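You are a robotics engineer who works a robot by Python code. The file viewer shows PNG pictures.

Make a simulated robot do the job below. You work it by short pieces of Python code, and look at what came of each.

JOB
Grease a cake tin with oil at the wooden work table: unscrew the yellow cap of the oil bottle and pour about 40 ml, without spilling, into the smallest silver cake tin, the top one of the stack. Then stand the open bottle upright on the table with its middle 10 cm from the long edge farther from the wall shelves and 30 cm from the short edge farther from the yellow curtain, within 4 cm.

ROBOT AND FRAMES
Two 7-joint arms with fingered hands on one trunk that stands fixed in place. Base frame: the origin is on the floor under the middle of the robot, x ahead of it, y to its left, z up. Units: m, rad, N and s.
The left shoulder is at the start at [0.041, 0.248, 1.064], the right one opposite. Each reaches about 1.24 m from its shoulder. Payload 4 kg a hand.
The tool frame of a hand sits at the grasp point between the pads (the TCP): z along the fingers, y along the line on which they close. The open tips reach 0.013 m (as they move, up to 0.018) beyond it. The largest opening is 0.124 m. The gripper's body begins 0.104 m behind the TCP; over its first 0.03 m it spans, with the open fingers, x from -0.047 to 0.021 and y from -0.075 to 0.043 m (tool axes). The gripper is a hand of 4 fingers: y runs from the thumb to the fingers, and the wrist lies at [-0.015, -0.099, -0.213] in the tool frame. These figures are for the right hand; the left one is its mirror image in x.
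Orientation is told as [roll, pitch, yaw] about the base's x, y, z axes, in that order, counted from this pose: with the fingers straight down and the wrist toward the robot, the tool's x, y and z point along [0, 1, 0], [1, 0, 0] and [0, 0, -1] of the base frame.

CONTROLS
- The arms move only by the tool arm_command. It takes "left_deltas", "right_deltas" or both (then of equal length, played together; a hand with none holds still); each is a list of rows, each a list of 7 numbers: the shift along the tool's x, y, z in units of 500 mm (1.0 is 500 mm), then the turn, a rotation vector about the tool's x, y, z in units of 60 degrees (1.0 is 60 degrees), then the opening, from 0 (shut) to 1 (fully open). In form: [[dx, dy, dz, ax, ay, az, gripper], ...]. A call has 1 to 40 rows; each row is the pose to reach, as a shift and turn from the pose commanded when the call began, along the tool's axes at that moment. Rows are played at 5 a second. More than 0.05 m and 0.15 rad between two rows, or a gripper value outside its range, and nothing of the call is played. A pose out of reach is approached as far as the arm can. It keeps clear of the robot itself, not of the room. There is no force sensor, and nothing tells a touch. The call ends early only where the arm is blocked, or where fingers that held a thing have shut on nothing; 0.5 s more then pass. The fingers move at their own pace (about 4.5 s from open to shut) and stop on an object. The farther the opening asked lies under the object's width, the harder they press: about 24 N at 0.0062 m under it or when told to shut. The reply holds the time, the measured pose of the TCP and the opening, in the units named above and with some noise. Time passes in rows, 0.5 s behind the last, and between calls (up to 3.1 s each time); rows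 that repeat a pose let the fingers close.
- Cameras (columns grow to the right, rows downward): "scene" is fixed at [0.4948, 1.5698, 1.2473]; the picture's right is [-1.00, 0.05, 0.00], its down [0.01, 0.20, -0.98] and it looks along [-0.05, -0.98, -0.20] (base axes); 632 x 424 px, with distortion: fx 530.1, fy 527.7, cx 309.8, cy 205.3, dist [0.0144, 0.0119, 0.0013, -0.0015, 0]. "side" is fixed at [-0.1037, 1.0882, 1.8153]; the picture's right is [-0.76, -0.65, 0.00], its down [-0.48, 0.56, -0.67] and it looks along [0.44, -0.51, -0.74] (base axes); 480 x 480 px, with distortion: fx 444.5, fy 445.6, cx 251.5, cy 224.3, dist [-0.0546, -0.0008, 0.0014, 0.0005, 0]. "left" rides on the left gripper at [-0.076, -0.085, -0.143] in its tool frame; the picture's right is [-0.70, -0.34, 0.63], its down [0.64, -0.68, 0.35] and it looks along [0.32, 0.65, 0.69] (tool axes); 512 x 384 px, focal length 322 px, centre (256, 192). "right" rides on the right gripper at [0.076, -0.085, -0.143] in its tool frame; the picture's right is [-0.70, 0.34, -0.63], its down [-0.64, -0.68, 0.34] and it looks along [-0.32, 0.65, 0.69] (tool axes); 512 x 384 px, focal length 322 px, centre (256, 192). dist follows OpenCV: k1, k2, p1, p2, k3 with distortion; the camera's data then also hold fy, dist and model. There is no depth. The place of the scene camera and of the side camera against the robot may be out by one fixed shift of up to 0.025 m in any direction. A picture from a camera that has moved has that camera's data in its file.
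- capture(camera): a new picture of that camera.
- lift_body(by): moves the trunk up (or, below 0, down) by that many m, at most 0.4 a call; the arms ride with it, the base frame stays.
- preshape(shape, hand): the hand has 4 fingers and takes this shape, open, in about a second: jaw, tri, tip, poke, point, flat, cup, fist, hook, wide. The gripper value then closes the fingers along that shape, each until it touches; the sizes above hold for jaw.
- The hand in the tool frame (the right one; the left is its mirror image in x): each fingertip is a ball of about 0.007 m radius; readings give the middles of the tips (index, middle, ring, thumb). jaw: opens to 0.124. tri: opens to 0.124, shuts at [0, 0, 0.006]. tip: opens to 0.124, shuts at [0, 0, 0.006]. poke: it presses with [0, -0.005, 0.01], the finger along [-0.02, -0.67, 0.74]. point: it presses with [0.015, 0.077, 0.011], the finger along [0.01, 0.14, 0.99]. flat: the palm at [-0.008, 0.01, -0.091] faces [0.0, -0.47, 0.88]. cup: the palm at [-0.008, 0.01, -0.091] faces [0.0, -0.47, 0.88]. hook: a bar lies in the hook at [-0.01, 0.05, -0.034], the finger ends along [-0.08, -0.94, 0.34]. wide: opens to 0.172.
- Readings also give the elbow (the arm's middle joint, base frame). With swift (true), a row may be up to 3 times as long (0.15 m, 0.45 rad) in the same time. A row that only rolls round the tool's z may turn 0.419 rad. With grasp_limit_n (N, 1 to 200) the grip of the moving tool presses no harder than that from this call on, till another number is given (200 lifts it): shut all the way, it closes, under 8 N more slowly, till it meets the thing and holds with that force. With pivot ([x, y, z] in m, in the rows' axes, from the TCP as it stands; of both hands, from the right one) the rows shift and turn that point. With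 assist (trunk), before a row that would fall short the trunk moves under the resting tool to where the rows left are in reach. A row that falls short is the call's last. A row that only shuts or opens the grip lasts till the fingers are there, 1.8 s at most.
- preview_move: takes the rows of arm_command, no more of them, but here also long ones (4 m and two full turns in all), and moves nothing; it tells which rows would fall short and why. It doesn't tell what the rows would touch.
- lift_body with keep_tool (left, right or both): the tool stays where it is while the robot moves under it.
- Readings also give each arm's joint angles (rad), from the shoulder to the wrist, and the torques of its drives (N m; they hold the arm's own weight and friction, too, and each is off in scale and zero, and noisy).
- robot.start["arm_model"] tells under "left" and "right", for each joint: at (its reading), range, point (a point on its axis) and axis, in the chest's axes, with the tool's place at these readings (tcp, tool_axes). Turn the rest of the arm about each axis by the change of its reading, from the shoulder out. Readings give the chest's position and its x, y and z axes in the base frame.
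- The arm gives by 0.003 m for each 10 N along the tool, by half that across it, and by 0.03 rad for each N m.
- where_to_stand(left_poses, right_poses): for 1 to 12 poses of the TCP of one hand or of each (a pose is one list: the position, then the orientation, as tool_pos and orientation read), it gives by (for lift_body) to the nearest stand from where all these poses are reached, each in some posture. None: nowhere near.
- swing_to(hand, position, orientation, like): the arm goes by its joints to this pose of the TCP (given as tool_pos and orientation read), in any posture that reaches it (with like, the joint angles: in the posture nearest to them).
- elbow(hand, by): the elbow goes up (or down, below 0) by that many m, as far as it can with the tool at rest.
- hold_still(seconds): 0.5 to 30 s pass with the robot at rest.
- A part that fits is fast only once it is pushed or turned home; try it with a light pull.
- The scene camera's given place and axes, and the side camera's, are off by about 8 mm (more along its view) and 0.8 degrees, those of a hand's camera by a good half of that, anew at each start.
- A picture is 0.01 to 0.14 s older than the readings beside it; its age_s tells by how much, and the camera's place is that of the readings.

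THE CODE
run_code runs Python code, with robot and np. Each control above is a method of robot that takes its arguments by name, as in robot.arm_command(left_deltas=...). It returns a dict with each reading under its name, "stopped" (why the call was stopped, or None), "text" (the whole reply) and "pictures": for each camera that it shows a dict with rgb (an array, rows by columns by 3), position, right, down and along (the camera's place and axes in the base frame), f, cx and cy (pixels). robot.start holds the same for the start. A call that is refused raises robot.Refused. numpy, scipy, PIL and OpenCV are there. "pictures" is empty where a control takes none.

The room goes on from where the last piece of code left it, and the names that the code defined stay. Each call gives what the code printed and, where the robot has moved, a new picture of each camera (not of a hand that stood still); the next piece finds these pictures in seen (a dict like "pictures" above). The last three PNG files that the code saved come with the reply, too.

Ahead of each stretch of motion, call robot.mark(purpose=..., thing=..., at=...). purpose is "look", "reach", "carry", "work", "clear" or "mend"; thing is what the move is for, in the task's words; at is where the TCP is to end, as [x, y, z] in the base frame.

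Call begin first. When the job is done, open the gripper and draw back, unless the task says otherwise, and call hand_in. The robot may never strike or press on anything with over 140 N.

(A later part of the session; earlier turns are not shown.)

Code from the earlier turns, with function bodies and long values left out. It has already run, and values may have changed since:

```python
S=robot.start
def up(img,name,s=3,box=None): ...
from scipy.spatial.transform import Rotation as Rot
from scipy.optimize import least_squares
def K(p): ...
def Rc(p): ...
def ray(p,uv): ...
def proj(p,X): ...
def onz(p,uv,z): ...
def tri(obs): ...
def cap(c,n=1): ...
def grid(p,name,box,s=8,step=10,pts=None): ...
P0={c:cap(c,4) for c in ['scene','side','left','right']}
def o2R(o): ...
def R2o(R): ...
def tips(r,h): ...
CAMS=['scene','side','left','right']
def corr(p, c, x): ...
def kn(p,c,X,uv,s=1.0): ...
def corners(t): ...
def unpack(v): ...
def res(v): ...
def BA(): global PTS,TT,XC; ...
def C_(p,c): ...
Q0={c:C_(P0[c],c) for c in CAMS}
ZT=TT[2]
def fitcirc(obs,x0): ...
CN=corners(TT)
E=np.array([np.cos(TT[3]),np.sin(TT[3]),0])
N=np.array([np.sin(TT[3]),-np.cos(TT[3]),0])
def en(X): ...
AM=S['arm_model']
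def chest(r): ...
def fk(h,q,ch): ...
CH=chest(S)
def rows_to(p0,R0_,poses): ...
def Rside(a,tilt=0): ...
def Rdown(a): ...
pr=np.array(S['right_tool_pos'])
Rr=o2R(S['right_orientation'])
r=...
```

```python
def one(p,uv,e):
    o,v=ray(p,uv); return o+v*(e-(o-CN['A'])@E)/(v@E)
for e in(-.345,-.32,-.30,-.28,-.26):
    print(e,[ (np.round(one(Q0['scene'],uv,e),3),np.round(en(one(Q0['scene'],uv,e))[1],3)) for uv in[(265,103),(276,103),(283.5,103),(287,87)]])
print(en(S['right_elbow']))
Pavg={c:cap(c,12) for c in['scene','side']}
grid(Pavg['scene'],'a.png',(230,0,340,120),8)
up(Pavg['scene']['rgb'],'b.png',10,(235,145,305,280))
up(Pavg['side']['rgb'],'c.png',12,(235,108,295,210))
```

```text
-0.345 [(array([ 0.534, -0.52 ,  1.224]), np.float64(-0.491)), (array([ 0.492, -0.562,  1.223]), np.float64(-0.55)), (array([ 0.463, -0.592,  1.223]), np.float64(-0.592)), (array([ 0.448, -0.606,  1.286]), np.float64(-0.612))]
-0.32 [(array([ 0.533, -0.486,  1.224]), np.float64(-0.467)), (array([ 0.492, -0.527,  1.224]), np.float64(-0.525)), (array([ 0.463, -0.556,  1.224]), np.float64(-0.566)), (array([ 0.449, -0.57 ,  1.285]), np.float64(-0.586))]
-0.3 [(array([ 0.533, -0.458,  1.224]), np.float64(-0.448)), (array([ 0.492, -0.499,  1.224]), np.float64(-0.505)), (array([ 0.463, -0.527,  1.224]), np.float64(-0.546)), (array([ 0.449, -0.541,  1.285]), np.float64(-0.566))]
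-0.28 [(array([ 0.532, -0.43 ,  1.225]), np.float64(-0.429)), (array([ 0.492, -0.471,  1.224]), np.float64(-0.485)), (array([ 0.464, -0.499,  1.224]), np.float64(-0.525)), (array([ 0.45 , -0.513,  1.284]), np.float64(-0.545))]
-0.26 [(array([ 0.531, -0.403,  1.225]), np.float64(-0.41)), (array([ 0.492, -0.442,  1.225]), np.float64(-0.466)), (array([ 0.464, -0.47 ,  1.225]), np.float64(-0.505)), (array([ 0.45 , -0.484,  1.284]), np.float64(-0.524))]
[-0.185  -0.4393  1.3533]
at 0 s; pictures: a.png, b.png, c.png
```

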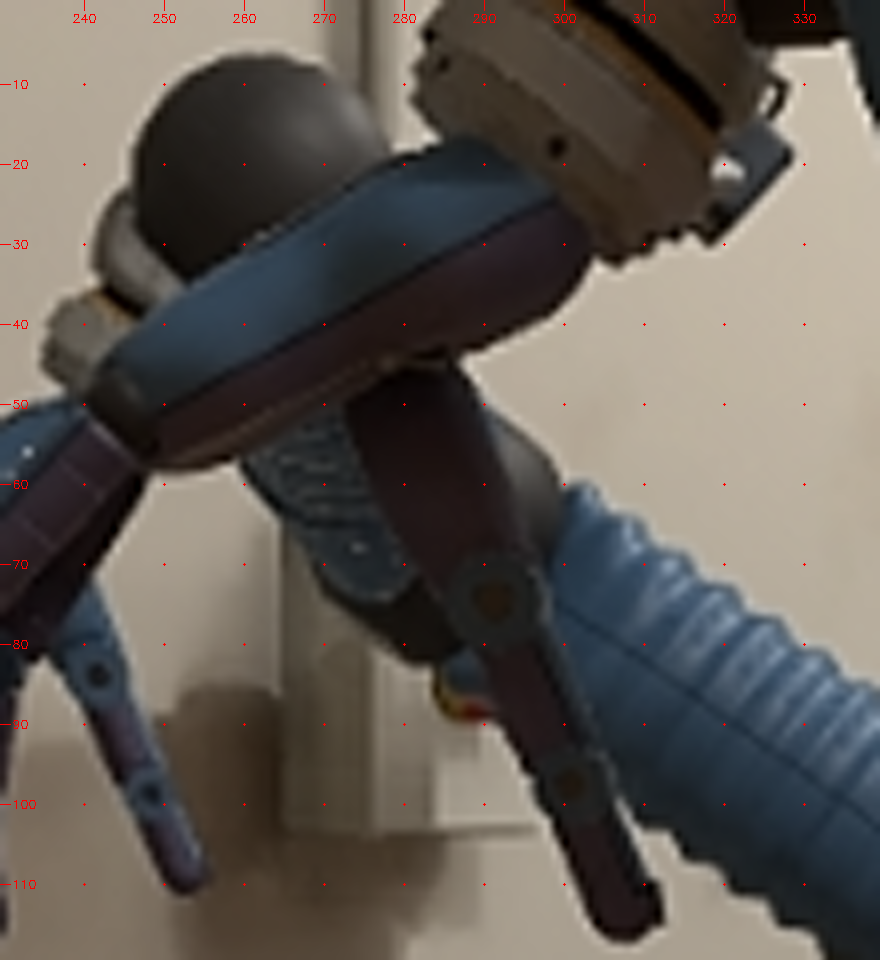

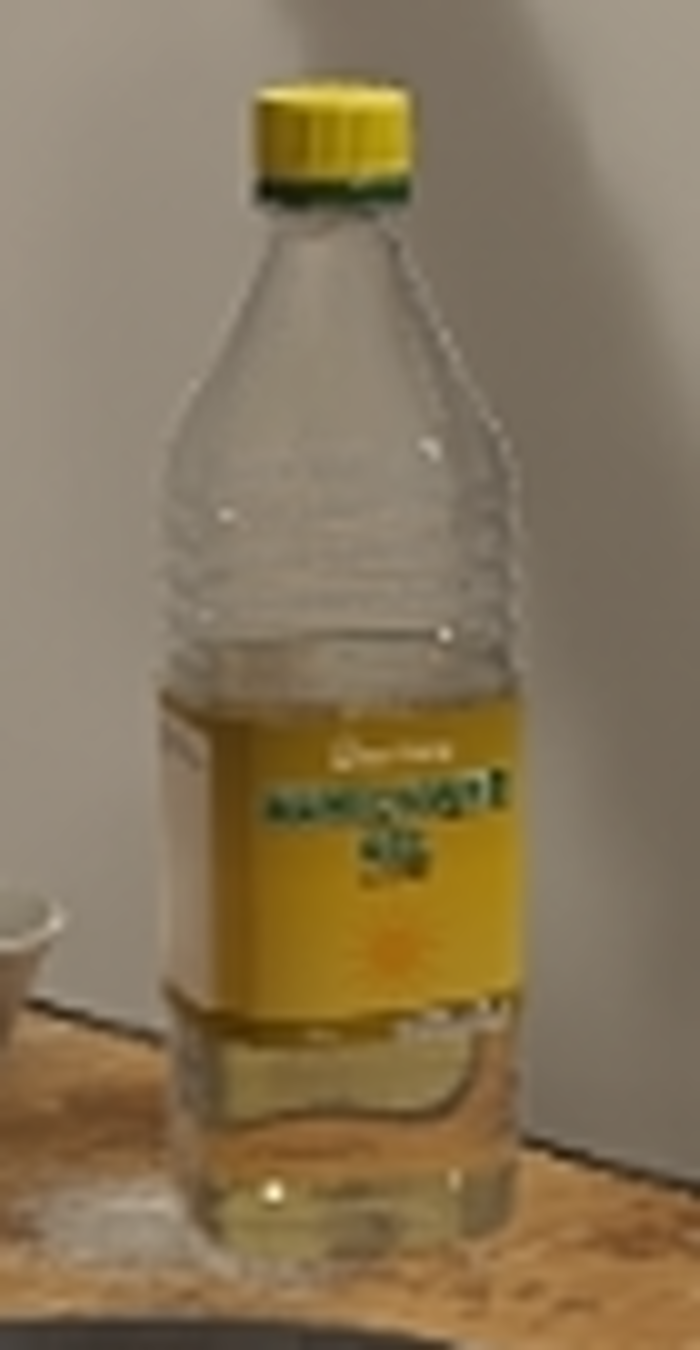

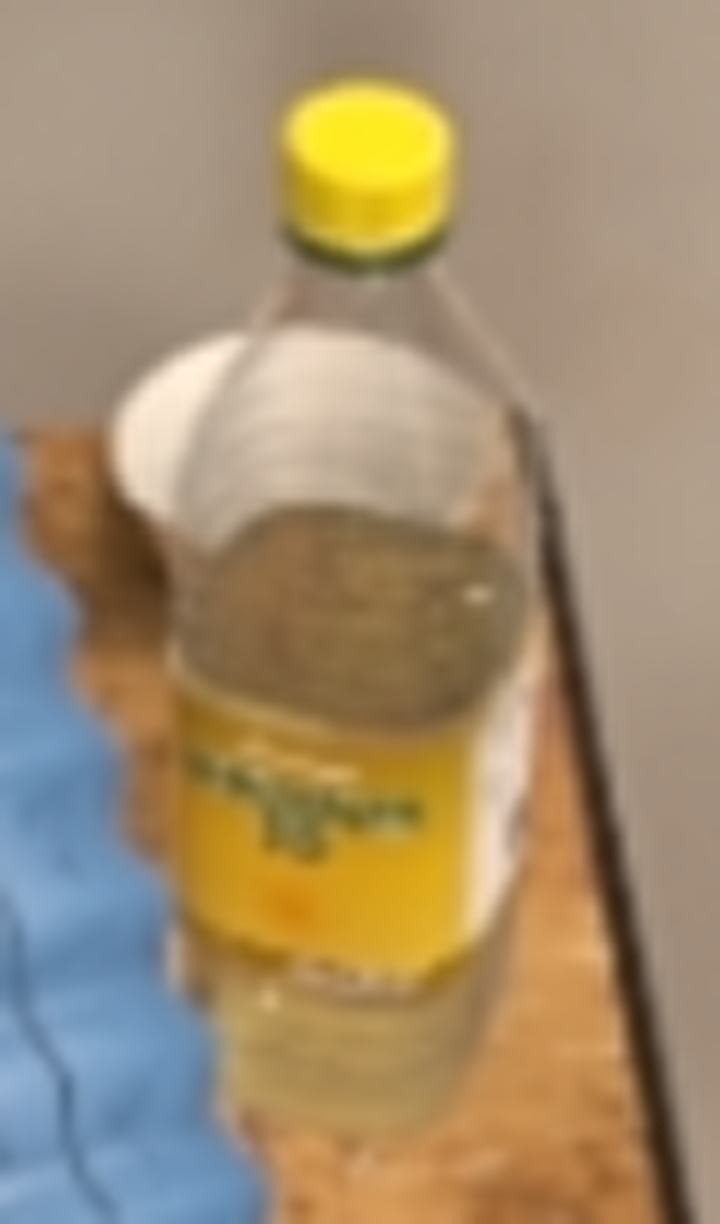

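```python
def ik(h,p,R,q0,ch,ez=None,it=60):
    q=np.array(q0,float); rg=np.array(AM[h]['range'])
    for i in range(it):
        t,Rt,pts,axs=fk(h,q,ch)
        e=np.r_[np.array(p)-t,Rot.from_matrix(R@Rt.T).as_rotvec()]
        J=np.vstack([np.cross(axs,t-pts).T,axs.T])
        if ez is not None:
            Je=np.cross(axs,pts[3]-pts)[:,2]; Je[3:]=0
            J=np.vstack([J,Je]); e=np.r_[e,ez-pts[3][2]]
        if np.linalg.norm(e)<1e-5: break
        dq=J.T@np.linalg.solve(J@J.T+1e-4*np.eye(len(e)),e)
        dq*=min(1,.3/np.abs(dq).max()); q=q+dq
    return q,np.linalg.norm(e),np.minimum(q-rg[:,0],rg[:,1]-q).min()
def RL(a,tilt=0):
    # left hand, thumb up, fingers pointing to azimuth a; tilt>0 tips the bottle toward the fingers' side
    a=np.radians(a); z=np.array([np.cos(a),np.sin(a),0]); x=np.array([0,0,-1.]); y=np.cross(z,x)
    return np.c_[x,y,z]@Rot.from_euler('z',-tilt,degrees=True).as_matrix()
def slerp(Ra,Rb,s): return Ra@Rot.from_rotvec(s*Rot.from_matrix(Ra.T@Rb).as_rotvec()).as_matrix()
def track(h,q,p1,R1,ch,ez=None,n=20):
    p0,R0_,pts,_=fk(h,q,ch); z0=pts[3][2]
    for s in np.linspace(0,1,n+1)[1:]:
        q,e,m=ik(h,p0+(np.array(p1)-p0)*s,slerp(R0_,R1,s),q,ch,None if ez is None else z0+(ez-z0)*s)
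    return q,e,m
BOT=PTS['cap'].copy()
def show(h,q,tag=''):
    t,R,pts,_=fk(h,q,CH); print(tag,np.round(q,2),'tcp',np.round(t,3),'elb',np.round(pts[3],3),'en',np.round(en(pts[3])[:2],3),'wr',np.round(pts[5],3))
G=np.array([BOT[0],BOT[1],.95]); PRE=G-.09*RL(-67)[:,2]
for ez in(None,1.1,1.2):
    print('ez',ez)
    q=np.array(S['left_joint angles'])
    for i,(p,R) in enumerate([(PRE,RL(-67)),(G,RL(-67)),([.46,.45,1.0],RL(-55,10)),([.43,.56,.98],RL(-45,50)),([.415,.556,.96],RL(-45,85))]):
        q,e,m=track('left',q,p,R,CH,ez if i==0 else None); show('left',q,'%.2f'%m)
for ez in(None,1.4,1.45):
    print('ez',ez)
    q=np.array(S['right_joint angles'])
    for i,a in enumerate(range(-75,300,30)):
        q,e,m=track('right',q,BOT-[0,0,.002],Rdown(a),CH,ez); show('right',q,'%d %.2f'%(a,m))
```

```text
ez None
0.07 [ 0.11  0.21  0.78  2.44  1.45 -1.28  1.03] tcp [0.474 0.386 0.95 ] elb [0.044 0.383 0.56 ] en [ 0.64  -0.198] wr [0.299 0.544 0.935]
0.01 [ 0.15  0.13  0.58  2.5   1.22 -1.24  1.09] tcp [0.509 0.303 0.95 ] elb [0.071 0.338 0.551] en [ 0.589 -0.211] wr [0.335 0.461 0.935]
0.02 [ 0.16  0.32  0.92  2.49  1.32 -1.39  1.39] tcp [0.46 0.45 1.  ] elb [0.065 0.44  0.579] en [ 0.666 -0.144] wr [0.256 0.567 1.002]
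0.15 [ 0.08  0.51  1.09  2.36  1.42 -1.71  2.01] tcp [0.43 0.56 0.98] elb [0.025 0.533 0.627] en [ 0.76  -0.106] wr [0.226 0.658 1.046]
0.11 [ 0.03  0.61  1.06  2.28  1.68 -1.9   2.54] tcp [0.415 0.556 0.96 ] elb [0.01  0.572 0.656] en [ 0.798 -0.089] wr [0.248 0.69  1.057]
ez 1.1
-1.68 [ 1.44  1.93 -1.71  2.44  4.54 -0.33 -1.64] tcp [0.474 0.386 0.95 ] elb [-0.104  0.749  1.1  ] en [ 1.003 -0.044] wr [0.299 0.544 0.935]
-2.37 [ 1.42  1.74 -1.67  2.5   5.23 -0.39 -2.35] tcp [0.509 0.303 0.95 ] elb [-0.008  0.768  1.075] en [0.95  0.037] wr [0.335 0.461 0.935]
-2.38 [ 1.54  2.11 -1.63  2.49  5.24 -0.12 -2.06] tcp [0.46 0.45 1.  ] elb [-0.191  0.714  1.104] en [ 1.041 -0.13 ] wr [0.256 0.567 1.002]
-2.72 [ 1.31  2.25 -1.43  2.36  5.59  0.27 -1.71] tcp [0.43 0.56 0.98] elb [-0.234  0.675  1.188] en [ 1.043 -0.188] wr [0.226 0.658 1.046]
-2.96 [ 1.16  2.23 -1.32  2.28  5.82  0.63 -1.42] tcp [0.415 0.556 0.96 ] elb [-0.203  0.681  1.227] en [ 1.025 -0.163] wr [0.248 0.69  1.057]
ez 1.2
-1.80 [ 0.81  1.95 -1.22  2.44  4.66 -0.57 -1.71] tcp [0.474 0.386 0.95 ] elb [-0.049  0.744  1.2  ] en [ 0.961 -0.008] wr [0.299 0.544 0.935]
-2.28 [ 0.8   1.76 -1.1   2.5   5.15 -0.5  -2.23] tcp [0.509 0.303 0.95 ] elb [0.015 0.766 1.125] en [0.932 0.052] wr [0.335 0.461 0.935]
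-2.04 [ 0.92  2.15 -1.25  2.49  4.9  -0.46 -1.63] tcp [0.46 0.45 1.  ] elb [-0.13   0.703  1.256] en [ 0.989 -0.096] wr [0.256 0.567 1.002]
-1.45 [ 0.56  2.42 -1.15  2.36  4.32 -0.48 -0.31] tcp [0.43 0.56 0.98] elb [-0.09   0.619  1.407] en [ 0.902 -0.126] wr [0.226 0.658 1.046]
-1.19 [ 0.12  2.57 -1.06  2.28  4.05 -0.87  0.42] tcp [0.415 0.556 0.96 ] elb [0.07  0.556 1.484] en [ 0.744 -0.058] wr [0.248 0.69  1.057]
ez None
-75 -0.06 [ 2.37 -0.25 -1.67  1.39 -1.08  2.07 -0.31] tcp [0.509 0.303 1.112] elb [ 0.437 -0.084  1.36 ] en [ 0.032 -0.251] wr [0.469 0.395 1.325]
-45 0.07 [ 2.37 -0.18 -1.62  1.54 -1.35  1.94 -0.74] tcp [0.509 0.303 1.112] elb [ 0.445 -0.117  1.365] en [ 0.003 -0.268] wr [0.429 0.363 1.325]
-15 0.27 [ 2.33 -0.09 -1.57  1.68 -1.56  1.73 -1.15] tcp [0.509 0.303 1.112] elb [ 0.462 -0.163  1.359] en [-0.041 -0.289] wr [0.41  0.315 1.325]
15 0.41 [ 2.26  0.   -1.51  1.78 -1.68  1.5  -1.58] tcp [0.509 0.303 1.112] elb [ 0.487 -0.213  1.331] en [-0.094 -0.307] wr [0.417 0.263 1.325]
45 0.48 [ 2.14  0.08 -1.43  1.81 -1.67  1.28 -2.09] tcp [0.509 0.303 1.112] elb [ 0.514 -0.252  1.282] en [-0.141 -0.316] wr [0.45  0.223 1.325]
75 0.31 [ 2.01  0.1  -1.33  1.76 -1.5   1.18 -2.69] tcp [0.509 0.303 1.112] elb [ 0.537 -0.264  1.22 ] en [-0.166 -0.307] wr [0.498 0.204 1.325]
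105 -0.31 [ 1.88  0.05 -1.22  1.65 -1.26  1.27 -3.31] tcp [0.509 0.303 1.112] elb [ 0.553 -0.24   1.16 ] en [-0.16 -0.28] wr [0.549 0.212 1.325]
135 -0.84 [ 1.81 -0.04 -1.14  1.5  -1.07  1.51 -3.84] tcp [0.509 0.303 1.112] elb [ 0.555 -0.192  1.124] en [-0.128 -0.244] wr [0.59  0.244 1.325]
165 -1.27 [ 1.79 -0.15 -1.11  1.35 -0.95  1.82 -4.28] tcp [0.509 0.303 1.112] elb [ 0.547 -0.136  1.114] en [-0.082 -0.21 ] wr [0.609 0.292 1.325]
195 -1.68 [ 1.8  -0.25 -1.1   1.25 -0.92  2.13 -4.68] tcp [0.509 0.303 1.112] elb [ 0.533 -0.085  1.117] en [-0.036 -0.184] wr [0.601 0.344 1.325]
225 -2.11 [ 1.8  -0.33 -1.09  1.21 -1.    2.41 -5.11] tcp [0.509 0.303 1.112] elb [ 0.519 -0.048  1.118] en [-0.    -0.167] wr [0.569 0.384 1.325]
255 -2.67 [ 1.79 -0.37 -1.07  1.27 -1.26  2.63 -5.67] tcp [0.509 0.303 1.112] elb [ 0.511 -0.028  1.111] en [ 0.019 -0.159] wr [0.52  0.403 1.325]
285 -3.42 [ 1.84 -0.34 -1.14  1.39 -1.62  2.62 -6.42] tcp [0.509 0.303 1.112] elb [ 0.515 -0.045  1.135] en [ 0.005 -0.168] wr [0.469 0.395 1.325]
ez 1.4
-75 0.04 [ 2.49 -0.27 -1.79  1.39 -0.97  1.96 -0.38] tcp [0.509 0.303 1.112] elb [ 0.4   -0.075  1.4  ] en [ 0.065 -0.271] wr [0.469 0.395 1.325]
-45 0.17 [ 2.46 -0.19 -1.7   1.54 -1.26  1.84 -0.77] tcp [0.509 0.303 1.112] elb [ 0.415 -0.112  1.4  ] en [ 0.027 -0.286] wr [0.429 0.363 1.325]
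-15 0.30 [ 2.44 -0.1  -1.66  1.68 -1.46  1.62 -1.16] tcp [0.509 0.303 1.112] elb [ 0.429 -0.161  1.4  ] en [-0.017 -0.31 ] wr [0.41  0.315 1.325]
15 0.40 [ 2.43  0.   -1.66  1.78 -1.54  1.31 -1.57] tcp [0.509 0.303 1.112] elb [ 0.437 -0.212  1.4  ] en [-0.058 -0.341] wr [0.417 0.263 1.325]
45 0.48 [ 2.43  0.08 -1.71  1.81 -1.45  0.97 -2.09] tcp [0.509 0.303 1.112] elb [ 0.439 -0.253  1.4  ] en [-0.088 -0.369] wr [0.45  0.223 1.325]
75 0.15 [ 2.44  0.11 -1.77  1.76 -1.05  0.74 -2.86] tcp [0.509 0.303 1.112] elb [ 0.438 -0.268  1.4  ] en [-0.099 -0.38 ] wr [0.498 0.204 1.325]
105 -0.76 [ 2.44  0.08 -1.84  1.65 -0.49  0.8  -3.76] tcp [0.509 0.303 1.112] elb [ 0.439 -0.251  1.4  ] en [-0.087 -0.368] wr [0.549 0.212 1.325]
135 -1.42 [ 2.45 -0.01 -1.91  1.5  -0.17  1.1  -4.42] tcp [0.509 0.303 1.112] elb [ 0.437 -0.206  1.4  ] en [-0.054 -0.338] wr [0.59  0.244 1.325]
165 -1.90 [ 2.47 -0.13 -1.97  1.35 -0.07  1.45 -4.91] tcp [0.509 0.303 1.112] elb [ 0.426 -0.147  1.4  ] en [-0.005 -0.303] wr [0.609 0.292 1.325]
195 -2.36 [ 2.5  -0.24 -2.01  1.25 -0.12  1.75 -5.36] tcp [0.509 0.303 1.112] elb [ 0.407 -0.091  1.4  ] en [ 0.049 -0.277] wr [0.601 0.343 1.325]
225 -2.81 [ 2.52 -0.31 -1.99  1.21 -0.32  1.94 -5.82] tcp [0.509 0.303 1.112] elb [ 0.391 -0.057  1.4  ] en [ 0.084 -0.265] wr [0.569 0.384 1.325]
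255 -3.25 [ 2.51 -0.31 -1.9   1.27 -0.63  2.   -6.25] tcp [0.509 0.303 1.112] elb [ 0.389 -0.054  1.4  ] en [ 0.087 -0.264] wr [0.52  0.403 1.325]
285 -3.66 [ 2.49 -0.27 -1.79  1.39 -0.97  1.96 -6.66] tcp [0.509 0.303 1.112] elb [ 0.4   -0.075  1.4  ] en [ 0.065 -0.271] wr [0.469 0.395 1.325]
ez 1.45
-75 0.07 [ 2.68 -0.33 -1.98  1.39 -0.78  1.8  -0.52] tcp [0.509 0.303 1.112] elb [ 0.329 -0.048  1.45 ] en [ 0.134 -0.302] wr [0.469 0.395 1.325]
-45 0.18 [ 2.63 -0.23 -1.85  1.54 -1.1   1.67 -0.84] tcp [0.509 0.303 1.112] elb [ 0.357 -0.096  1.45 ] en [ 0.08  -0.317] wr [0.429 0.363 1.325]
-15 0.28 [ 2.59 -0.12 -1.79  1.68 -1.33  1.46 -1.19] tcp [0.509 0.303 1.112] elb [ 0.377 -0.149  1.45 ] en [ 0.029 -0.34 ] wr [0.41  0.315 1.325]
15 0.38 [ 2.58 -0.02 -1.79  1.78 -1.42  1.15 -1.59] tcp [0.509 0.303 1.112] elb [ 0.388 -0.201  1.45 ] en [-0.015 -0.368] wr [0.417 0.263 1.325]
45 0.39 [ 2.57  0.05 -1.84  1.81 -1.31  0.82 -2.13] tcp [0.509 0.303 1.112] elb [ 0.39  -0.238  1.45 ] en [-0.044 -0.393] wr [0.45  0.223 1.325]
75 -0.01 [ 2.58  0.07 -1.92  1.76 -0.81  0.61 -3.01] tcp [0.509 0.303 1.112] elb [ 0.391 -0.249  1.45 ] en [-0.051 -0.4  ] wr [0.498 0.204 1.325]
105 -0.98 [ 2.59  0.02 -2.    1.65 -0.19  0.74 -3.98] tcp [0.509 0.303 1.112] elb [ 0.39  -0.225  1.45 ] en [-0.034 -0.384] wr [0.549 0.212 1.325]
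135 -1.62 [ 2.6  -0.08 -2.1   1.5   0.11  1.09 -4.62] tcp [0.509 0.303 1.112] elb [ 0.383 -0.172  1.45 ] en [ 0.008 -0.352] wr [0.59  0.244 1.325]
165 -2.13 [ 2.65 -0.23 -2.21  1.35  0.22  1.47 -5.13] tcp [0.509 0.303 1.112] elb [ 0.358 -0.099  1.45 ] en [ 0.077 -0.318] wr [0.609 0.292 1.325]
195 -2.71 [ 2.77 -0.43 -2.4   1.25  0.28  1.78 -5.71] tcp [0.509 0.303 1.112] elb [ 0.296 -0.008  1.45 ] en [ 0.186 -0.296] wr [0.601 0.343 1.325]
225 -3.28 [ 2.87 -0.55 -2.48  1.22  0.14  1.89 -6.28] tcp [0.511 0.302 1.116] elb [0.242 0.046 1.445] en [ 0.262 -0.297] wr [0.569 0.38  1.33 ]
255 -3.77 [ 2.96 -0.59 -2.44  1.27 -0.1   1.81 -6.77] tcp [0.509 0.303 1.112] elb [0.203 0.064 1.45 ] en [ 0.302 -0.312] wr [0.52  0.403 1.325]
285 -4.34 [ 3.18 -0.68 -2.48  1.39 -0.13  1.54 -7.34] tcp [0.509 0.303 1.112] elb [0.113 0.096 1.45 ] en [ 0.388 -0.353] wr [0.469 0.395 1.325]
at 0 s; pictures: none, as the robot has not moved
```

```python
def wrap(a): return (a+np.pi)%(2*np.pi)-np.pi
def flip(q): q=np.array(q); q[4]=wrap(q[4]+np.pi); q[5]=-q[5]; q[6]=wrap(q[6]+np.pi); return q
def marg(h,q):
    rg=np.array(AM[h]['range']); m=np.minimum(q-rg[:,0],rg[:,1]-q); return m.min(),m.argmin()+1
for lift in(0.0,.12,.2):
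    ch=(CH[0]+[0,0,lift],CH[1]); print('lift',lift)
    yaws=list(range(-180,181,15)); print('      ',' '.join('%4d'%a for a in yaws))
    for ez in(1.2,1.3,1.35,1.4,1.45,1.5,1.55,1.6):
        if ez>1.064+lift+.42: continue
        q=np.array(S['right_joint angles']); q,e,m=track('right',q,BOT,Rdown(-90),ch,ez,10)
        l1=[];l2=[]
        for a in yaws:
            q,e,m=track('right',q,BOT,Rdown(a),ch,ez,3); 
            for l,qq in((l1,wrap(q)),(l2,flip(wrap(q)))):
                m,j=marg('right',qq); l.append('  . ' if m>.05 else ' q%d '%j)
        print('%.2f N'%ez,' '.join(l1)); print('%.2f F'%ez,' '.join(l2))
def pose(p,R): return [float(x) for x in list(p)+list(R2o(R))]
print(robot.where_to_stand(left_poses=[pose(G,RL(-67)),pose([.498,.508,.95],RL(-15,85)),pose([.5,.4,1.0],RL(-30,20))],right_poses=[pose(BOT,Rdown(a)) for a in(-60,90,200)])['text'])
```

```text
lift 0.0
       -180 -165 -150 -135 -120 -105  -90  -75  -60  -45  -30  -15    0   15   30   45   60   75   90  105  120  135  150  165  180
1.20 N   .   q6   q6   q6   q6   q6   q6   q6   q6   q6   q6   q6   q6    .    .    .    .    .   q7    .    .    .    .    .    . 
1.20 F   .   q6   q6   q6   q6   q6   q6   q6   q6   q6   q6   q6   q6    .    .    .    .    .    .    .    .    .    .    .    . 
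1.30 N   .    .   q6   q6   q6   q6   q6   q6   q6   q6   q6    .    .    .    .    .    .    .   q7    .    .    .    .    .    . 
1.30 F   .    .   q6   q6   q6   q6   q6   q6   q6   q6   q6    .    .    .    .    .    .    .    .    .    .    .    .    .    . 
1.35 N   .    .    .   q6   q6   q6   q6   q6   q6   q6    .    .    .    .    .    .    .    .   q7    .    .    .    .    .    . 
1.35 F  q5   q5    .   q6   q6   q6   q6   q6   q6   q6    .    .    .    .    .    .    .    .    .    .    .    .   q5   q5   q5 
1.40 N   .    .    .    .   q6   q6   q6   q6    .    .    .    .    .    .    .    .    .    .   q7    .    .    .    .    .    . 
1.40 F  q5   q5   q5   q5   q6   q7   q6   q6    .    .    .    .    .    .    .    .    .    .    .    .   q5   q5   q5   q5   q5 
1.45 N   .   q2   q2   q2   q2   q2   q2    .    .    .    .    .    .    .    .    .    .   q7    .    .    .    .    .    .    . 
1.45 F  q5   q2   q2   q5   q5   q2   q2    .    .    .    .    .    .    .    .    .    .    .    .   q5   q5   q5   q5   q5   q5 
lift 0.12
       -180 -165 -150 -135 -120 -105  -90  -75  -60  -45  -30  -15    0   15   30   45   60   75   90  105  120  135  150  165  180
1.20 N   .   q6   q6   q6   q6   q6   q6   q6   q6   q6   q6   q6   q6    .    .    .    .    .   q7   q7    .    .    .    .    . 
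1.20 F   .   q6   q6   q6   q6   q6   q6   q6   q6   q6   q6   q6   q6    .    .    .    .    .    .    .    .    .    .    .    . 
1.30 N   .    .    .   q6   q6   q6   q6   q6   q6   q6   q6    .    .    .    .    .    .    .   q7    .    .    .    .    .    . 
1.30 F   .    .    .   q6   q6   q6   q6   q6   q6   q6   q6    .    .    .    .    .    .    .    .    .    .    .    .    .    . 
1.35 N   .    .    .   q6   q6   q6   q6   q6   q6   q6   q6    .    .    .    .    .    .    .   q7    .    .    .    .    .    . 
1.35 F   .    .    .   q6   q6   q6   q6   q6   q6   q6   q6    .    .    .    .    .    .    .    .    .    .    .    .    .    . 
1.40 N   .    .    .    .   q6   q6   q6   q6   q6    .    .    .    .    .    .    .    .    .   q7    .    .    .    .    .    . 
1.40 F   .    .    .    .   q6   q6   q7   q6   q6    .    .    .    .    .    .    .    .    .    .    .    .    .    .    .    . 
1.45 N   .    .    .    .    .    .    .    .    .    .    .    .    .    .    .    .    .    .   q7    .    .    .    .    .    . 
1.45 F  q5   q5    .    .    .   q7   q7    .    .    .    .    .    .    .    .    .    .    .    .    .    .    .   q5   q5   q5 
1.50 N   .    .    .   q2   q2   q2   q2    .    .    .    .    .    .    .    .    .    .    .   q7    .    .    .    .    .    . 
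1.50 F  q5   q5   q5   q5   q2   q7   q7    .    .    .    .    .    .    .    .    .    .    .    .    .   q5   q5   q5   q5   q5 
1.55 N  q2   q2   q2   q2   q2   q2   q2   q2   q1   q1   q1   q1   q1   q1   q1   q1   q1   q1   q1   q2   q2   q2   q2   q2   q2 
1.55 F  q2   q2   q2   q5   q5   q2   q2   q2   q1   q1   q1   q1   q1   q1   q1   q1   q1   q1   q1   q2   q2   q2   q2   q2   q2 
1.60 N  q2   q2   q2   q2   q2   q2   q2   q2   q2   q2   q2   q1   q1   q1   q1   q1   q1   q1   q2   q2   q2   q2   q2   q2   q2 
1.60 F  q2   q2   q2   q5   q5   q2   q2   q2   q2   q2   q2   q1   q1   q1   q1   q1   q1   q1   q2   q2   q2   q2   q2   q2   q2 
lift 0.2
       -180 -165 -150 -135 -120 -105  -90  -75  -60  -45  -30  -15    0   15   30   45   60   75   90  105  120  135  150  165  180
1.20 N   .   q6   q6   q6   q6   q6   q6   q6   q6   q6   q6   q6   q6    .    .    .    .    .   q7   q7    .    .    .    .    . 
1.20 F   .   q6   q6   q6   q6   q6   q6   q6   q6   q6   q6   q6   q6    .    .    .    .    .    .    .    .    .    .    .    . 
1.30 N   .    .    .   q6   q6   q6   q6   q6   q6   q6   q6   q6    .    .    .    .    .    .   q7    .    .    .    .    .    . 
1.30 F   .    .    .   q6   q6   q6   q6   q6   q6   q6   q6   q6    .    .    .    .    .    .    .    .    .    .    .    .    . 
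1.35 N   .    .    .    .   q6   q6   q6   q6   q6   q6   q6    .    .    .    .    .    .    .   q7    .    .    .    .    .    . 
1.35 F   .    .    .    .   q6   q6   q6   q6   q6   q6   q6    .    .    .    .    .    .    .    .    .    .    .    .    .    . 
1.40 N   .    .    .    .    .   q6   q6   q6   q6   q6    .    .    .    .    .    .    .    .   q7    .    .    .    .    .    . 
1.40 F   .    .    .    .    .   q6   q6   q7   q6   q6    .    .    .    .    .    .    .    .    .    .    .    .    .    .    . 
1.45 N   .    .    .    .    .    .    .    .    .    .    .    .    .    .    .    .    .    .   q7    .    .    .    .    .    . 
1.45 F   .    .    .    .    .    .   q7   q7    .    .    .    .    .    .    .    .    .    .    .    .    .    .    .    .    . 
1.50 N   .    .    .    .    .    .    .    .    .    .    .    .    .    .    .    .    .    .   q7    .    .    .    .    .    . 
1.50 F  q5   q5    .    .    .   q7   q7    .    .    .    .    .    .    .    .    .    .    .    .    .    .    .   q5   q5   q5 
1.55 N   .    .   q2   q2   q2   q2   q2   q2    .    .    .    .    .    .    .    .    .    .   q7    .    .    .    .    .    . 
1.55 F  q5   q5   q5   q2   q2   q7   q7   q2    .    .    .    .    .    .    .    .    .    .    .    .   q5   q5   q5   q5   q5 
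1.60 N  q2   q2   q2   q2   q2   q2   q2   q2   q2   q1   q1   q1   q1   q1   q1   q1   q1   q1   q2   q2   q2   q2   q2   q2   q2 
1.60 F  q2   q2   q2   q2   q2   q2   q2   q2   q2   q1   q1   q1   q1   q1   q1   q1   q1   q1   q2   q2   q2   q2   q2   q2   q2 
by: 0.2
at 0 s; pictures: scene, side
```

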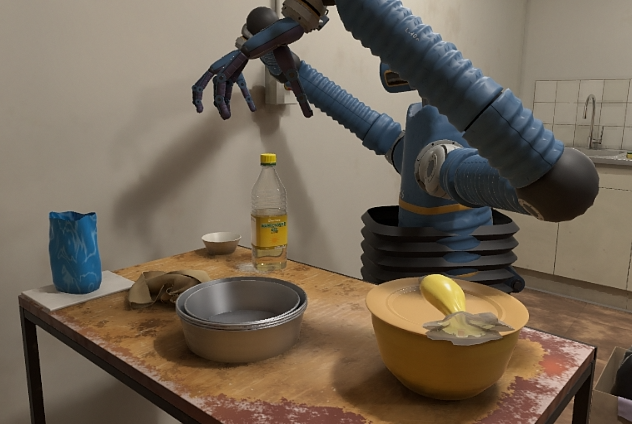

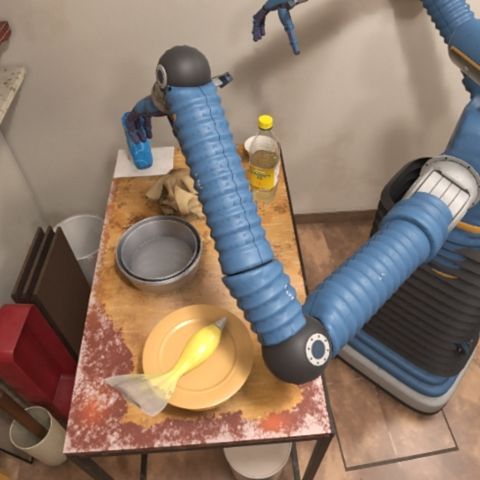

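```python
LOG=[]
def keep(r):
    global ST
    ST=r; LOG.append({k:v for k,v in r.items() if k!='pictures'}); return r
def brief(r,hs=('left','right')):
    print('t',r['time_s'],'stopped',r['stopped'],'chest',r['chest position'])
    for h in hs: print(h,r[h+'_tool_pos'],r[h+'_orientation'],'w',r[h+'_gripper_width'],'elb',r[h+'_elbow'],np.round(en(r[h+'_elbow'])[:2],3),'\n   q',r[h+'_joint angles'],'tau',r[h+'_joint torques'])
robot.mark(purpose='reach',thing='oil bottle',at=[float(x) for x in G])
r=keep(robot.lift_body(by=0.2)); print(r['text'])
```

```text
time_s: 3.1
left_tool_pos: [0.5037, 0.6334, 1.4221]
left_orientation: [-0.006, 0.0, 0.0]
left_gripper_width: 0.1237
left_shape: jaw
left_fingertips: [[-0.0085, 0.069, 0.0049], [0.009, 0.0686, 0.0056], [0.0261, 0.0696, 0.001], [0.0007, -0.0688, 0.0013]]
left_joint angles: [0.372, 1.773, 0.246, 1.836, 1.747, -1.477, 0.311]
left_joint torques: [20.15, 26.61, 16.69, -2.23, -0.66, 0.7, -0.73]
left_elbow: [0.0021, 0.7559, 1.3908]
right_tool_pos: [0.622, 0.1223, 1.417]
right_orientation: [-0.001, 0.0, 0.0]
right_gripper_width: 0.1238
right_shape: jaw
right_fingertips: [[0.0078, 0.0688, 0.0049], [-0.0088, 0.0692, 0.0058], [-0.0261, 0.0694, 0.0001], [-0.0004, -0.069, 0.0003]]
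right_joint angles: [2.086, 0.29, -1.431, 1.703, -1.693, 1.684, -1.744]
right_joint torques: [46.6, 3.92, 12.15, -5.93, -1.14, 0.27, -0.24]
right_elbow: [0.4524, -0.3629, 1.5221]
trunk travel left (down, up): [-0.427, 0.051]
chest position: [-0.0236, 0.0051, 1.27]
chest axes: [[0.9999, -0.0001, -0.0109], [0.0, 1.0, -0.0043], [0.0109, 0.0043, 0.9999]]
at 3 s; pictures: scene, right, left, side
```

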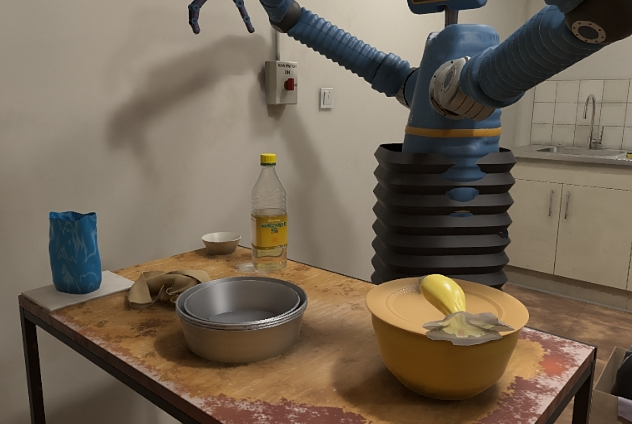

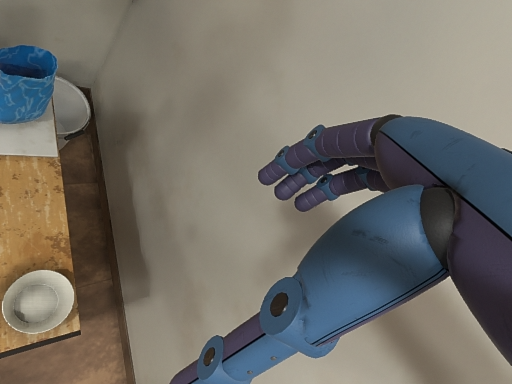

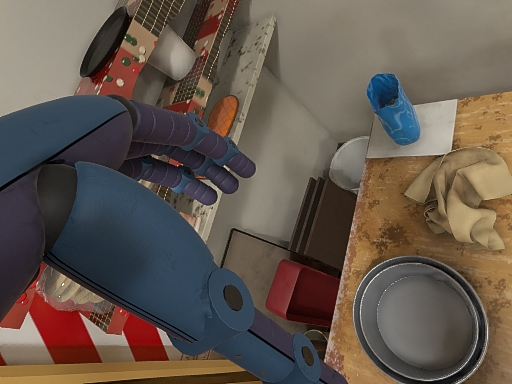

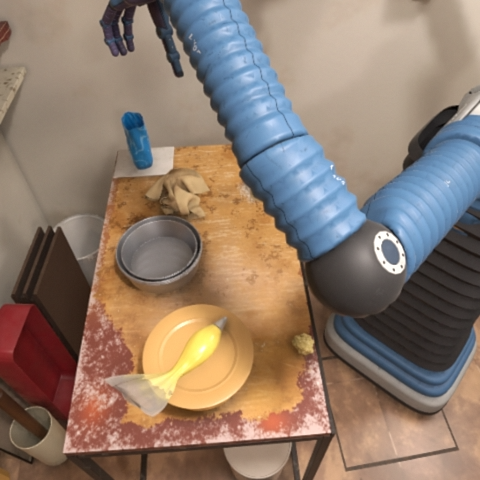

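```python
P1={c:cap(c,4) for c in CAMS}; S1=ST
CH=chest(ST)
print('scrap',onz(C_(P1['side'],'side'),(303,343),ZT+.015))
def handpts(h):
    s=1 if h=='right' else -1
    P=np.array([[.008,.069,.005],[-.025,.07,0],[0,-.069,.001],[-.047,.08,-.06],[-.047,0,-.13],[.076,-.085,-.143],[-.015,-.099,-.213],[.024,.089,-.04]]); P[:,0]*=s; return P
def simswing(h,q0,q1,n=10):
    t0=fk(h,q0,CH)[0]; t1=fk(h,q1,CH)[0]; u=(t1-t0)/np.linalg.norm(t1-t0)
    for s in np.linspace(0,1,n+1):
        t,R,pts,_=fk(h,q0+(q1-q0)*s,CH); H=t+handpts(h)@R.T
        print('  %.1f'%s,np.round(t,3),'dev %.3f'%np.linalg.norm(np.cross(t-t0,u)),'z',np.round(R[:,2],2),'x',np.round(R[:,0],2),'minz %.3f'%H[:,2].min(),'dbot %.3f'%np.linalg.norm(H[:,:2]-BOT[:2],axis=1).min(),'elb',np.round(pts[3],2),'e %.2f'%en(pts[3])[0])
q0=np.array(ST['left_joint angles'])
cand={}
for ez in(1.03,1.1,1.2,1.3):
    print('ez',ez); q=q0.copy()
    for i,(p,R) in enumerate([(PRE,RL(-67)),(G,RL(-67)),([.51,.4,1.0],RL(-40,5)),([.505,.5,.97],RL(-15,45)),([.49,.49,.95],RL(-15,83))]):
        q,e,m=track('left',q,p,R,CH,ez); 
        if i==0: cand[ez]=wrap(q)
        show('left',wrap(q),str(np.round(flip(q)[4:],2)))
for ez in(1.1,1.2):
  for q in(cand[ez],flip(cand[ez])):
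    print(ez,q); simswing('left',q0,q,8)
```

```text
0.23 2.41] [ 2.43  2.18 -2.88  2.17 -3.1  -0.23 -0.73] tcp [0.474 0.386 0.95 ] elb [-0.152  0.681  1.03 ] en [ 0.989 -0.126] wr [0.299 0.544 0.935]
[1.32 0.17 1.11] [ 2.68  2.07  3.07  2.22 -1.82 -0.17 -2.03] tcp [0.509 0.303 0.95 ] elb [-0.07   0.703  1.03 ] en [ 0.948 -0.052] wr [0.335 0.461 0.935]
[2.5  0.49 0.03] [ 2.46  2.16 -2.93  2.38 -0.64 -0.49 -3.11] tcp [0.51 0.4  1.  ] elb [-0.142  0.684  1.03 ] en [ 0.985 -0.117] wr [0.282 0.46  0.994]
[-3.14  0.85  0.17] [ 2.42  2.19 -2.79  2.41  0.01 -0.85 -2.97] tcp [0.505 0.5   0.97 ] elb [-0.159  0.678  1.03 ] en [ 0.993 -0.134] wr [0.278 0.477 1.03 ]
[-2.41  0.74  0.16] [ 2.37  2.23 -2.65  2.38  0.73 -0.74 -2.98] tcp [0.49 0.49 0.95] elb [-0.18   0.669  1.03 ] en [ 1.001 -0.154] wr [0.277 0.519 1.047]
ez 1.1
[0.79 0.31 1.72] [ 2.34  2.   -2.92  2.17 -2.35 -0.31 -1.42] tcp [0.474 0.386 0.95 ] elb [-0.115  0.724  1.1  ] en [ 0.994 -0.069] wr [0.299 0.544 0.935]
[1.52 0.36 0.99] [ 2.75  1.89  2.89  2.22 -1.63 -0.36 -2.15] tcp [0.509 0.303 0.95 ] elb [-0.021  0.74   1.1  ] en [0.939 0.008] wr [0.335 0.461 0.935]
[2.32 0.62 0.3 ] [ 2.38  1.99 -2.95  2.38 -0.82 -0.62 -2.84] tcp [0.51 0.4  1.  ] elb [-0.104  0.727  1.1  ] en [ 0.988 -0.059] wr [0.282 0.46  0.994]
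[3.04 0.86 0.42] [ 2.3   2.03 -2.77  2.41 -0.1  -0.86 -2.73] tcp [0.505 0.5   0.97 ] elb [-0.132  0.72   1.1  ] en [ 1.003 -0.084] wr [0.278 0.477 1.03 ]
[-2.53  0.63  0.38] [ 2.23  2.09 -2.61  2.38  0.61 -0.63 -2.76] tcp [0.49 0.49 0.95] elb [-0.162  0.709  1.1  ] en [ 1.017 -0.113] wr [0.277 0.519 1.047]
ez 1.2
[1.25 0.56 1.36] [ 2.12  1.74 -2.87  2.17 -1.89 -0.56 -1.78] tcp [0.474 0.386 0.95 ] elb [-0.038  0.763  1.2  ] en [0.966 0.012] wr [0.299 0.544 0.935]
[1.64 0.66 1.  ] [-2.52  1.68  1.74  2.22 -1.51 -0.66 -2.14] tcp [0.509 0.303 0.95 ] elb [0.068 0.762 1.2  ] en [0.891 0.087] wr [0.335 0.461 0.935]
[2.21 0.83 0.57] [ 2.18  1.73 -2.89  2.38 -0.93 -0.83 -2.57] tcp [0.51 0.4  1.  ] elb [-0.03   0.763  1.2  ] en [0.961 0.019] wr [0.282 0.46  0.994]
[2.9  0.9  0.75] [ 1.99  1.81 -2.6   2.41 -0.24 -0.9  -2.39] tcp [0.505 0.5   0.97 ] elb [-0.074  0.758  1.2  ] en [ 0.989 -0.016] wr [0.278 0.477 1.03 ]
[-2.8   0.52  0.79] [ 1.89  1.9  -2.42  2.38  0.35 -0.52 -2.36] tcp [0.49 0.49 0.95] elb [-0.117  0.749  1.2  ] en [ 1.013 -0.054] wr [0.277 0.519 1.047]
ez 1.3
[1.47 0.88 1.26] [-0.64  1.71 -0.31  2.17 -1.67 -0.88 -1.88] tcp [0.474 0.386 0.95 ] elb [0.077 0.765 1.3  ] en [0.887 0.095] wr [0.299 0.544 0.935]
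[1.74 1.   1.05] [-1.2   1.9   0.24  2.22 -1.4  -1.   -2.09] tcp [0.509 0.303 0.95 ] elb [0.188 0.738 1.3  ] en [0.79  0.155] wr [0.335 0.461 0.935]
[2.18 1.08 0.78] [-0.56  1.7  -0.3   2.38 -0.97 -1.08 -2.36] tcp [0.51 0.4  1.  ] elb [0.071 0.766 1.3  ] en [0.892 0.091] wr [0.282 0.46  0.994]
[2.79 0.98 1.08] [ 0.52  1.69 -1.27  2.41 -0.36 -0.98 -2.07] tcp [0.505 0.5   0.97 ] elb [0.007 0.769 1.3  ] en [0.939 0.049] wr [0.278 0.477 1.029]
[3.08 0.48 1.33] [ 1.05  1.77 -1.73  2.38 -0.06 -0.48 -1.81] tcp [0.49 0.49 0.95] elb [-0.05   0.766  1.3  ] en [0.977 0.006] wr [0.277 0.519 1.047]
1.1 [ 2.3432  2.0015 -2.9182  2.1719 -2.3509 -0.3095 -1.4226]
  0.0 [0.499 0.63  1.429] dev 0.000 z [ 0.01 -0.   -1.  ] x [-0.  1. -0.] minz 1.424 dbot 0.268 elb [0.   0.76 1.39] e 0.93
  0.1 [0.523 0.77  1.397] dev 0.141 z [ 0.07  0.54 -0.84] x [-0.08  0.84  0.53] minz 1.389 dbot 0.331 elb [-0.02  0.76  1.38] e 0.95
  0.2 [0.512 0.88  1.401] dev 0.236 z [ 0.03  0.92 -0.4 ] x [-0.03  0.4   0.92] minz 1.385 dbot 0.403 elb [-0.06  0.76  1.37] e 0.97
  0.4 [0.496 0.928 1.412] dev 0.274 z [0.05 0.98 0.17] x [ 0.15 -0.17  0.97] minz 1.327 dbot 0.431 elb [-0.09  0.76  1.34] e 1.00
  0.5 [0.498 0.907 1.396] dev 0.262 z [0.2  0.74 0.64] x [ 0.34 -0.66  0.67] minz 1.286 dbot 0.450 elb [-0.11  0.75  1.31] e 1.01
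  0.6 [0.516 0.824 1.332] dev 0.218 z [0.44 0.29 0.85] x [ 0.37 -0.92  0.12] minz 1.203 dbot 0.441 elb [-0.13  0.75  1.26] e 1.02
  0.8 [0.529 0.695 1.221] dev 0.157 z [ 0.61 -0.23  0.76] x [ 0.22 -0.87 -0.45] minz 1.101 dbot 0.362 elb [-0.14  0.74  1.21] e 1.02
  0.9 [0.517 0.54  1.086] dev 0.083 z [ 0.59 -0.68  0.43] x [ 0.03 -0.52 -0.85] minz 0.989 dbot 0.206 elb [-0.13  0.74  1.15] e 1.01
  1.0 [0.474 0.386 0.95 ] dev 0.000 z [ 0.39 -0.92 -0.  ] x [-0. -0. -1.] minz 0.903 dbot 0.109 elb [-0.12  0.72  1.1 ] e 0.99
1.1 [ 2.3432  2.0015 -2.9182  2.1719  0.7907  0.3095  1.719 ]
  0.0 [0.499 0.63  1.429] dev 0.000 z [ 0.01 -0.   -1.  ] x [-0.  1. -0.] minz 1.424 dbot 0.268 elb [0.   0.76 1.39] e 0.93
  0.1 [0.533 0.661 1.374] dev 0.063 z [ 0.11 -0.04 -0.99] x [-0.19  0.98 -0.06] minz 1.366 dbot 0.279 elb [-0.02  0.76  1.38] e 0.95
  0.2 [0.551 0.693 1.311] dev 0.123 z [ 0.23 -0.09 -0.97] x [-0.31  0.94 -0.16] minz 1.297 dbot 0.306 elb [-0.06  0.76  1.37] e 0.97
  0.4 [0.556 0.714 1.238] dev 0.173 z [ 0.35 -0.16 -0.92] x [-0.38  0.88 -0.3 ] minz 1.221 dbot 0.333 elb [-0.09  0.76  1.34] e 1.00
  0.5 [0.552 0.712 1.16 ] dev 0.205 z [ 0.46 -0.28 -0.85] x [-0.37  0.8  -0.46] minz 1.141 dbot 0.348 elb [-0.11  0.75  1.31] e 1.01
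  0.6 [0.543 0.677 1.081] dev 0.208 z [ 0.53 -0.43 -0.73] x [-0.32  0.7  -0.65] minz 1.064 dbot 0.334 elb [-0.13  0.75  1.26] e 1.02
  0.8 [0.53  0.606 1.013] dev 0.174 z [ 0.57 -0.62 -0.55] x [-0.21  0.53 -0.82] minz 1.001 dbot 0.264 elb [-0.14  0.74  1.21] e 1.02
  0.9 [0.509 0.504 0.967] dev 0.103 z [ 0.52 -0.8  -0.3 ] x [-0.09  0.3  -0.95] minz 0.947 dbot 0.174 elb [-0.13  0.74  1.15] e 1.01
  1.0 [0.474 0.386 0.95 ] dev 0.000 z [ 0.39 -0.92  0.  ] x [ 0. -0. -1.] minz 0.903 dbot 0.109 elb [-0.12  0.72  1.1 ] e 0.99
1.2 [ 2.1241  1.7414 -2.8723  2.1719 -1.8945 -0.5569 -1.7808]
  0.0 [0.499 0.63  1.429] dev 0.000 z [ 0.01 -0.   -1.  ] x [-0.  1. -0.] minz 1.424 dbot 0.268 elb [0.   0.76 1.39] e 0.93
  0.1 [0.527 0.755 1.364] dev 0.144 z [ 0.02  0.49 -0.87] x [0.01 0.87 0.49] minz 1.357 dbot 0.325 elb [-0.01  0.76  1.37] e 0.95
  0.2 [0.534 0.851 1.33 ] dev 0.245 z [ 0.01  0.87 -0.49] x [0.14 0.49 0.86] minz 1.313 dbot 0.385 elb [-0.03  0.76  1.35] e 0.96
  0.4 [0.543 0.893 1.315] dev 0.290 z [0.09 1.   0.02] x [ 0.35 -0.05  0.93] minz 1.260 dbot 0.391 elb [-0.04  0.76  1.33] e 0.97
  0.5 [0.565 0.871 1.296] dev 0.282 z [0.3  0.82 0.49] x [ 0.5  -0.57  0.65] minz 1.209 dbot 0.387 elb [-0.04  0.77  1.3 ] e 0.97
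  0.6 [0.589 0.787 1.252] dev 0.239 z [0.55 0.39 0.73] x [ 0.46 -0.88  0.12] minz 1.160 dbot 0.373 elb [-0.05  0.77  1.27] e 0.98
  0.8 [0.594 0.659 1.173] dev 0.176 z [ 0.7  -0.16  0.69] x [ 0.25 -0.86 -0.45] minz 1.062 dbot 0.324 elb [-0.05  0.77  1.25] e 0.98
  0.9 [0.557 0.515 1.067] dev 0.097 z [ 0.64 -0.65  0.41] x [ 0.03 -0.51 -0.86] minz 0.974 dbot 0.172 elb [-0.04  0.76  1.22] e 0.97
  1.0 [0.474 0.386 0.95 ] dev 0.000 z [ 0.39 -0.92 -0.  ] x [-0. -0. -1.] minz 0.903 dbot 0.109 elb [-0.04  0.76  1.2 ] e 0.97
1.2 [ 2.1241  1.7414 -2.8723  2.1719  1.247   0.5569  1.3608]
  0.0 [0.499 0.63  1.429] dev 0.000 z [ 0.01 -0.   -1.  ] x [-0.  1. -0.] minz 1.424 dbot 0.268 elb [0.   0.76 1.39] e 0.93
  0.1 [0.544 0.64  1.354] dev 0.064 z [ 0.1  -0.1  -0.99] x [-0.11  0.99 -0.11] minz 1.347 dbot 0.272 elb [-0.01  0.76  1.37] e 0.95
  0.2 [0.576 0.642 1.274] dev 0.116 z [ 0.2  -0.21 -0.96] x [-0.17  0.95 -0.25] minz 1.263 dbot 0.280 elb [-0.03  0.76  1.35] e 0.96
  0.4 [0.594 0.631 1.194] dev 0.150 z [ 0.29 -0.34 -0.9 ] x [-0.2  0.9 -0.4] minz 1.180 dbot 0.284 elb [-0.04  0.76  1.33] e 0.97
  0.5 [0.599 0.603 1.118] dev 0.163 z [ 0.36 -0.48 -0.8 ] x [-0.18  0.81 -0.56] minz 1.103 dbot 0.276 elb [-0.04  0.77  1.3 ] e 0.97
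  0.6 [0.589 0.558 1.051] dev 0.152 z [ 0.41 -0.62 -0.66] x [-0.14  0.67 -0.72] minz 1.038 dbot 0.228 elb [-0.05  0.77  1.27] e 0.98
  0.8 [0.564 0.503 1.   ] dev 0.118 z [ 0.43 -0.76 -0.48] x [-0.09  0.49 -0.86] minz 0.988 dbot 0.170 elb [-0.05  0.77  1.25] e 0.98
  0.9 [0.526 0.442 0.966] dev 0.066 z [ 0.43 -0.87 -0.26] x [-0.04  0.27 -0.96] minz 0.942 dbot 0.118 elb [-0.04  0.76  1.22] e 0.97
  1.0 [0.474 0.386 0.95 ] dev 0.000 z [ 0.39 -0.92  0.  ] x [ 0. -0. -1.] minz 0.903 dbot 0.109 elb [-0.04  0.76  1.2 ] e 0.97
at 3 s; pictures: none, as the robot has not moved
```

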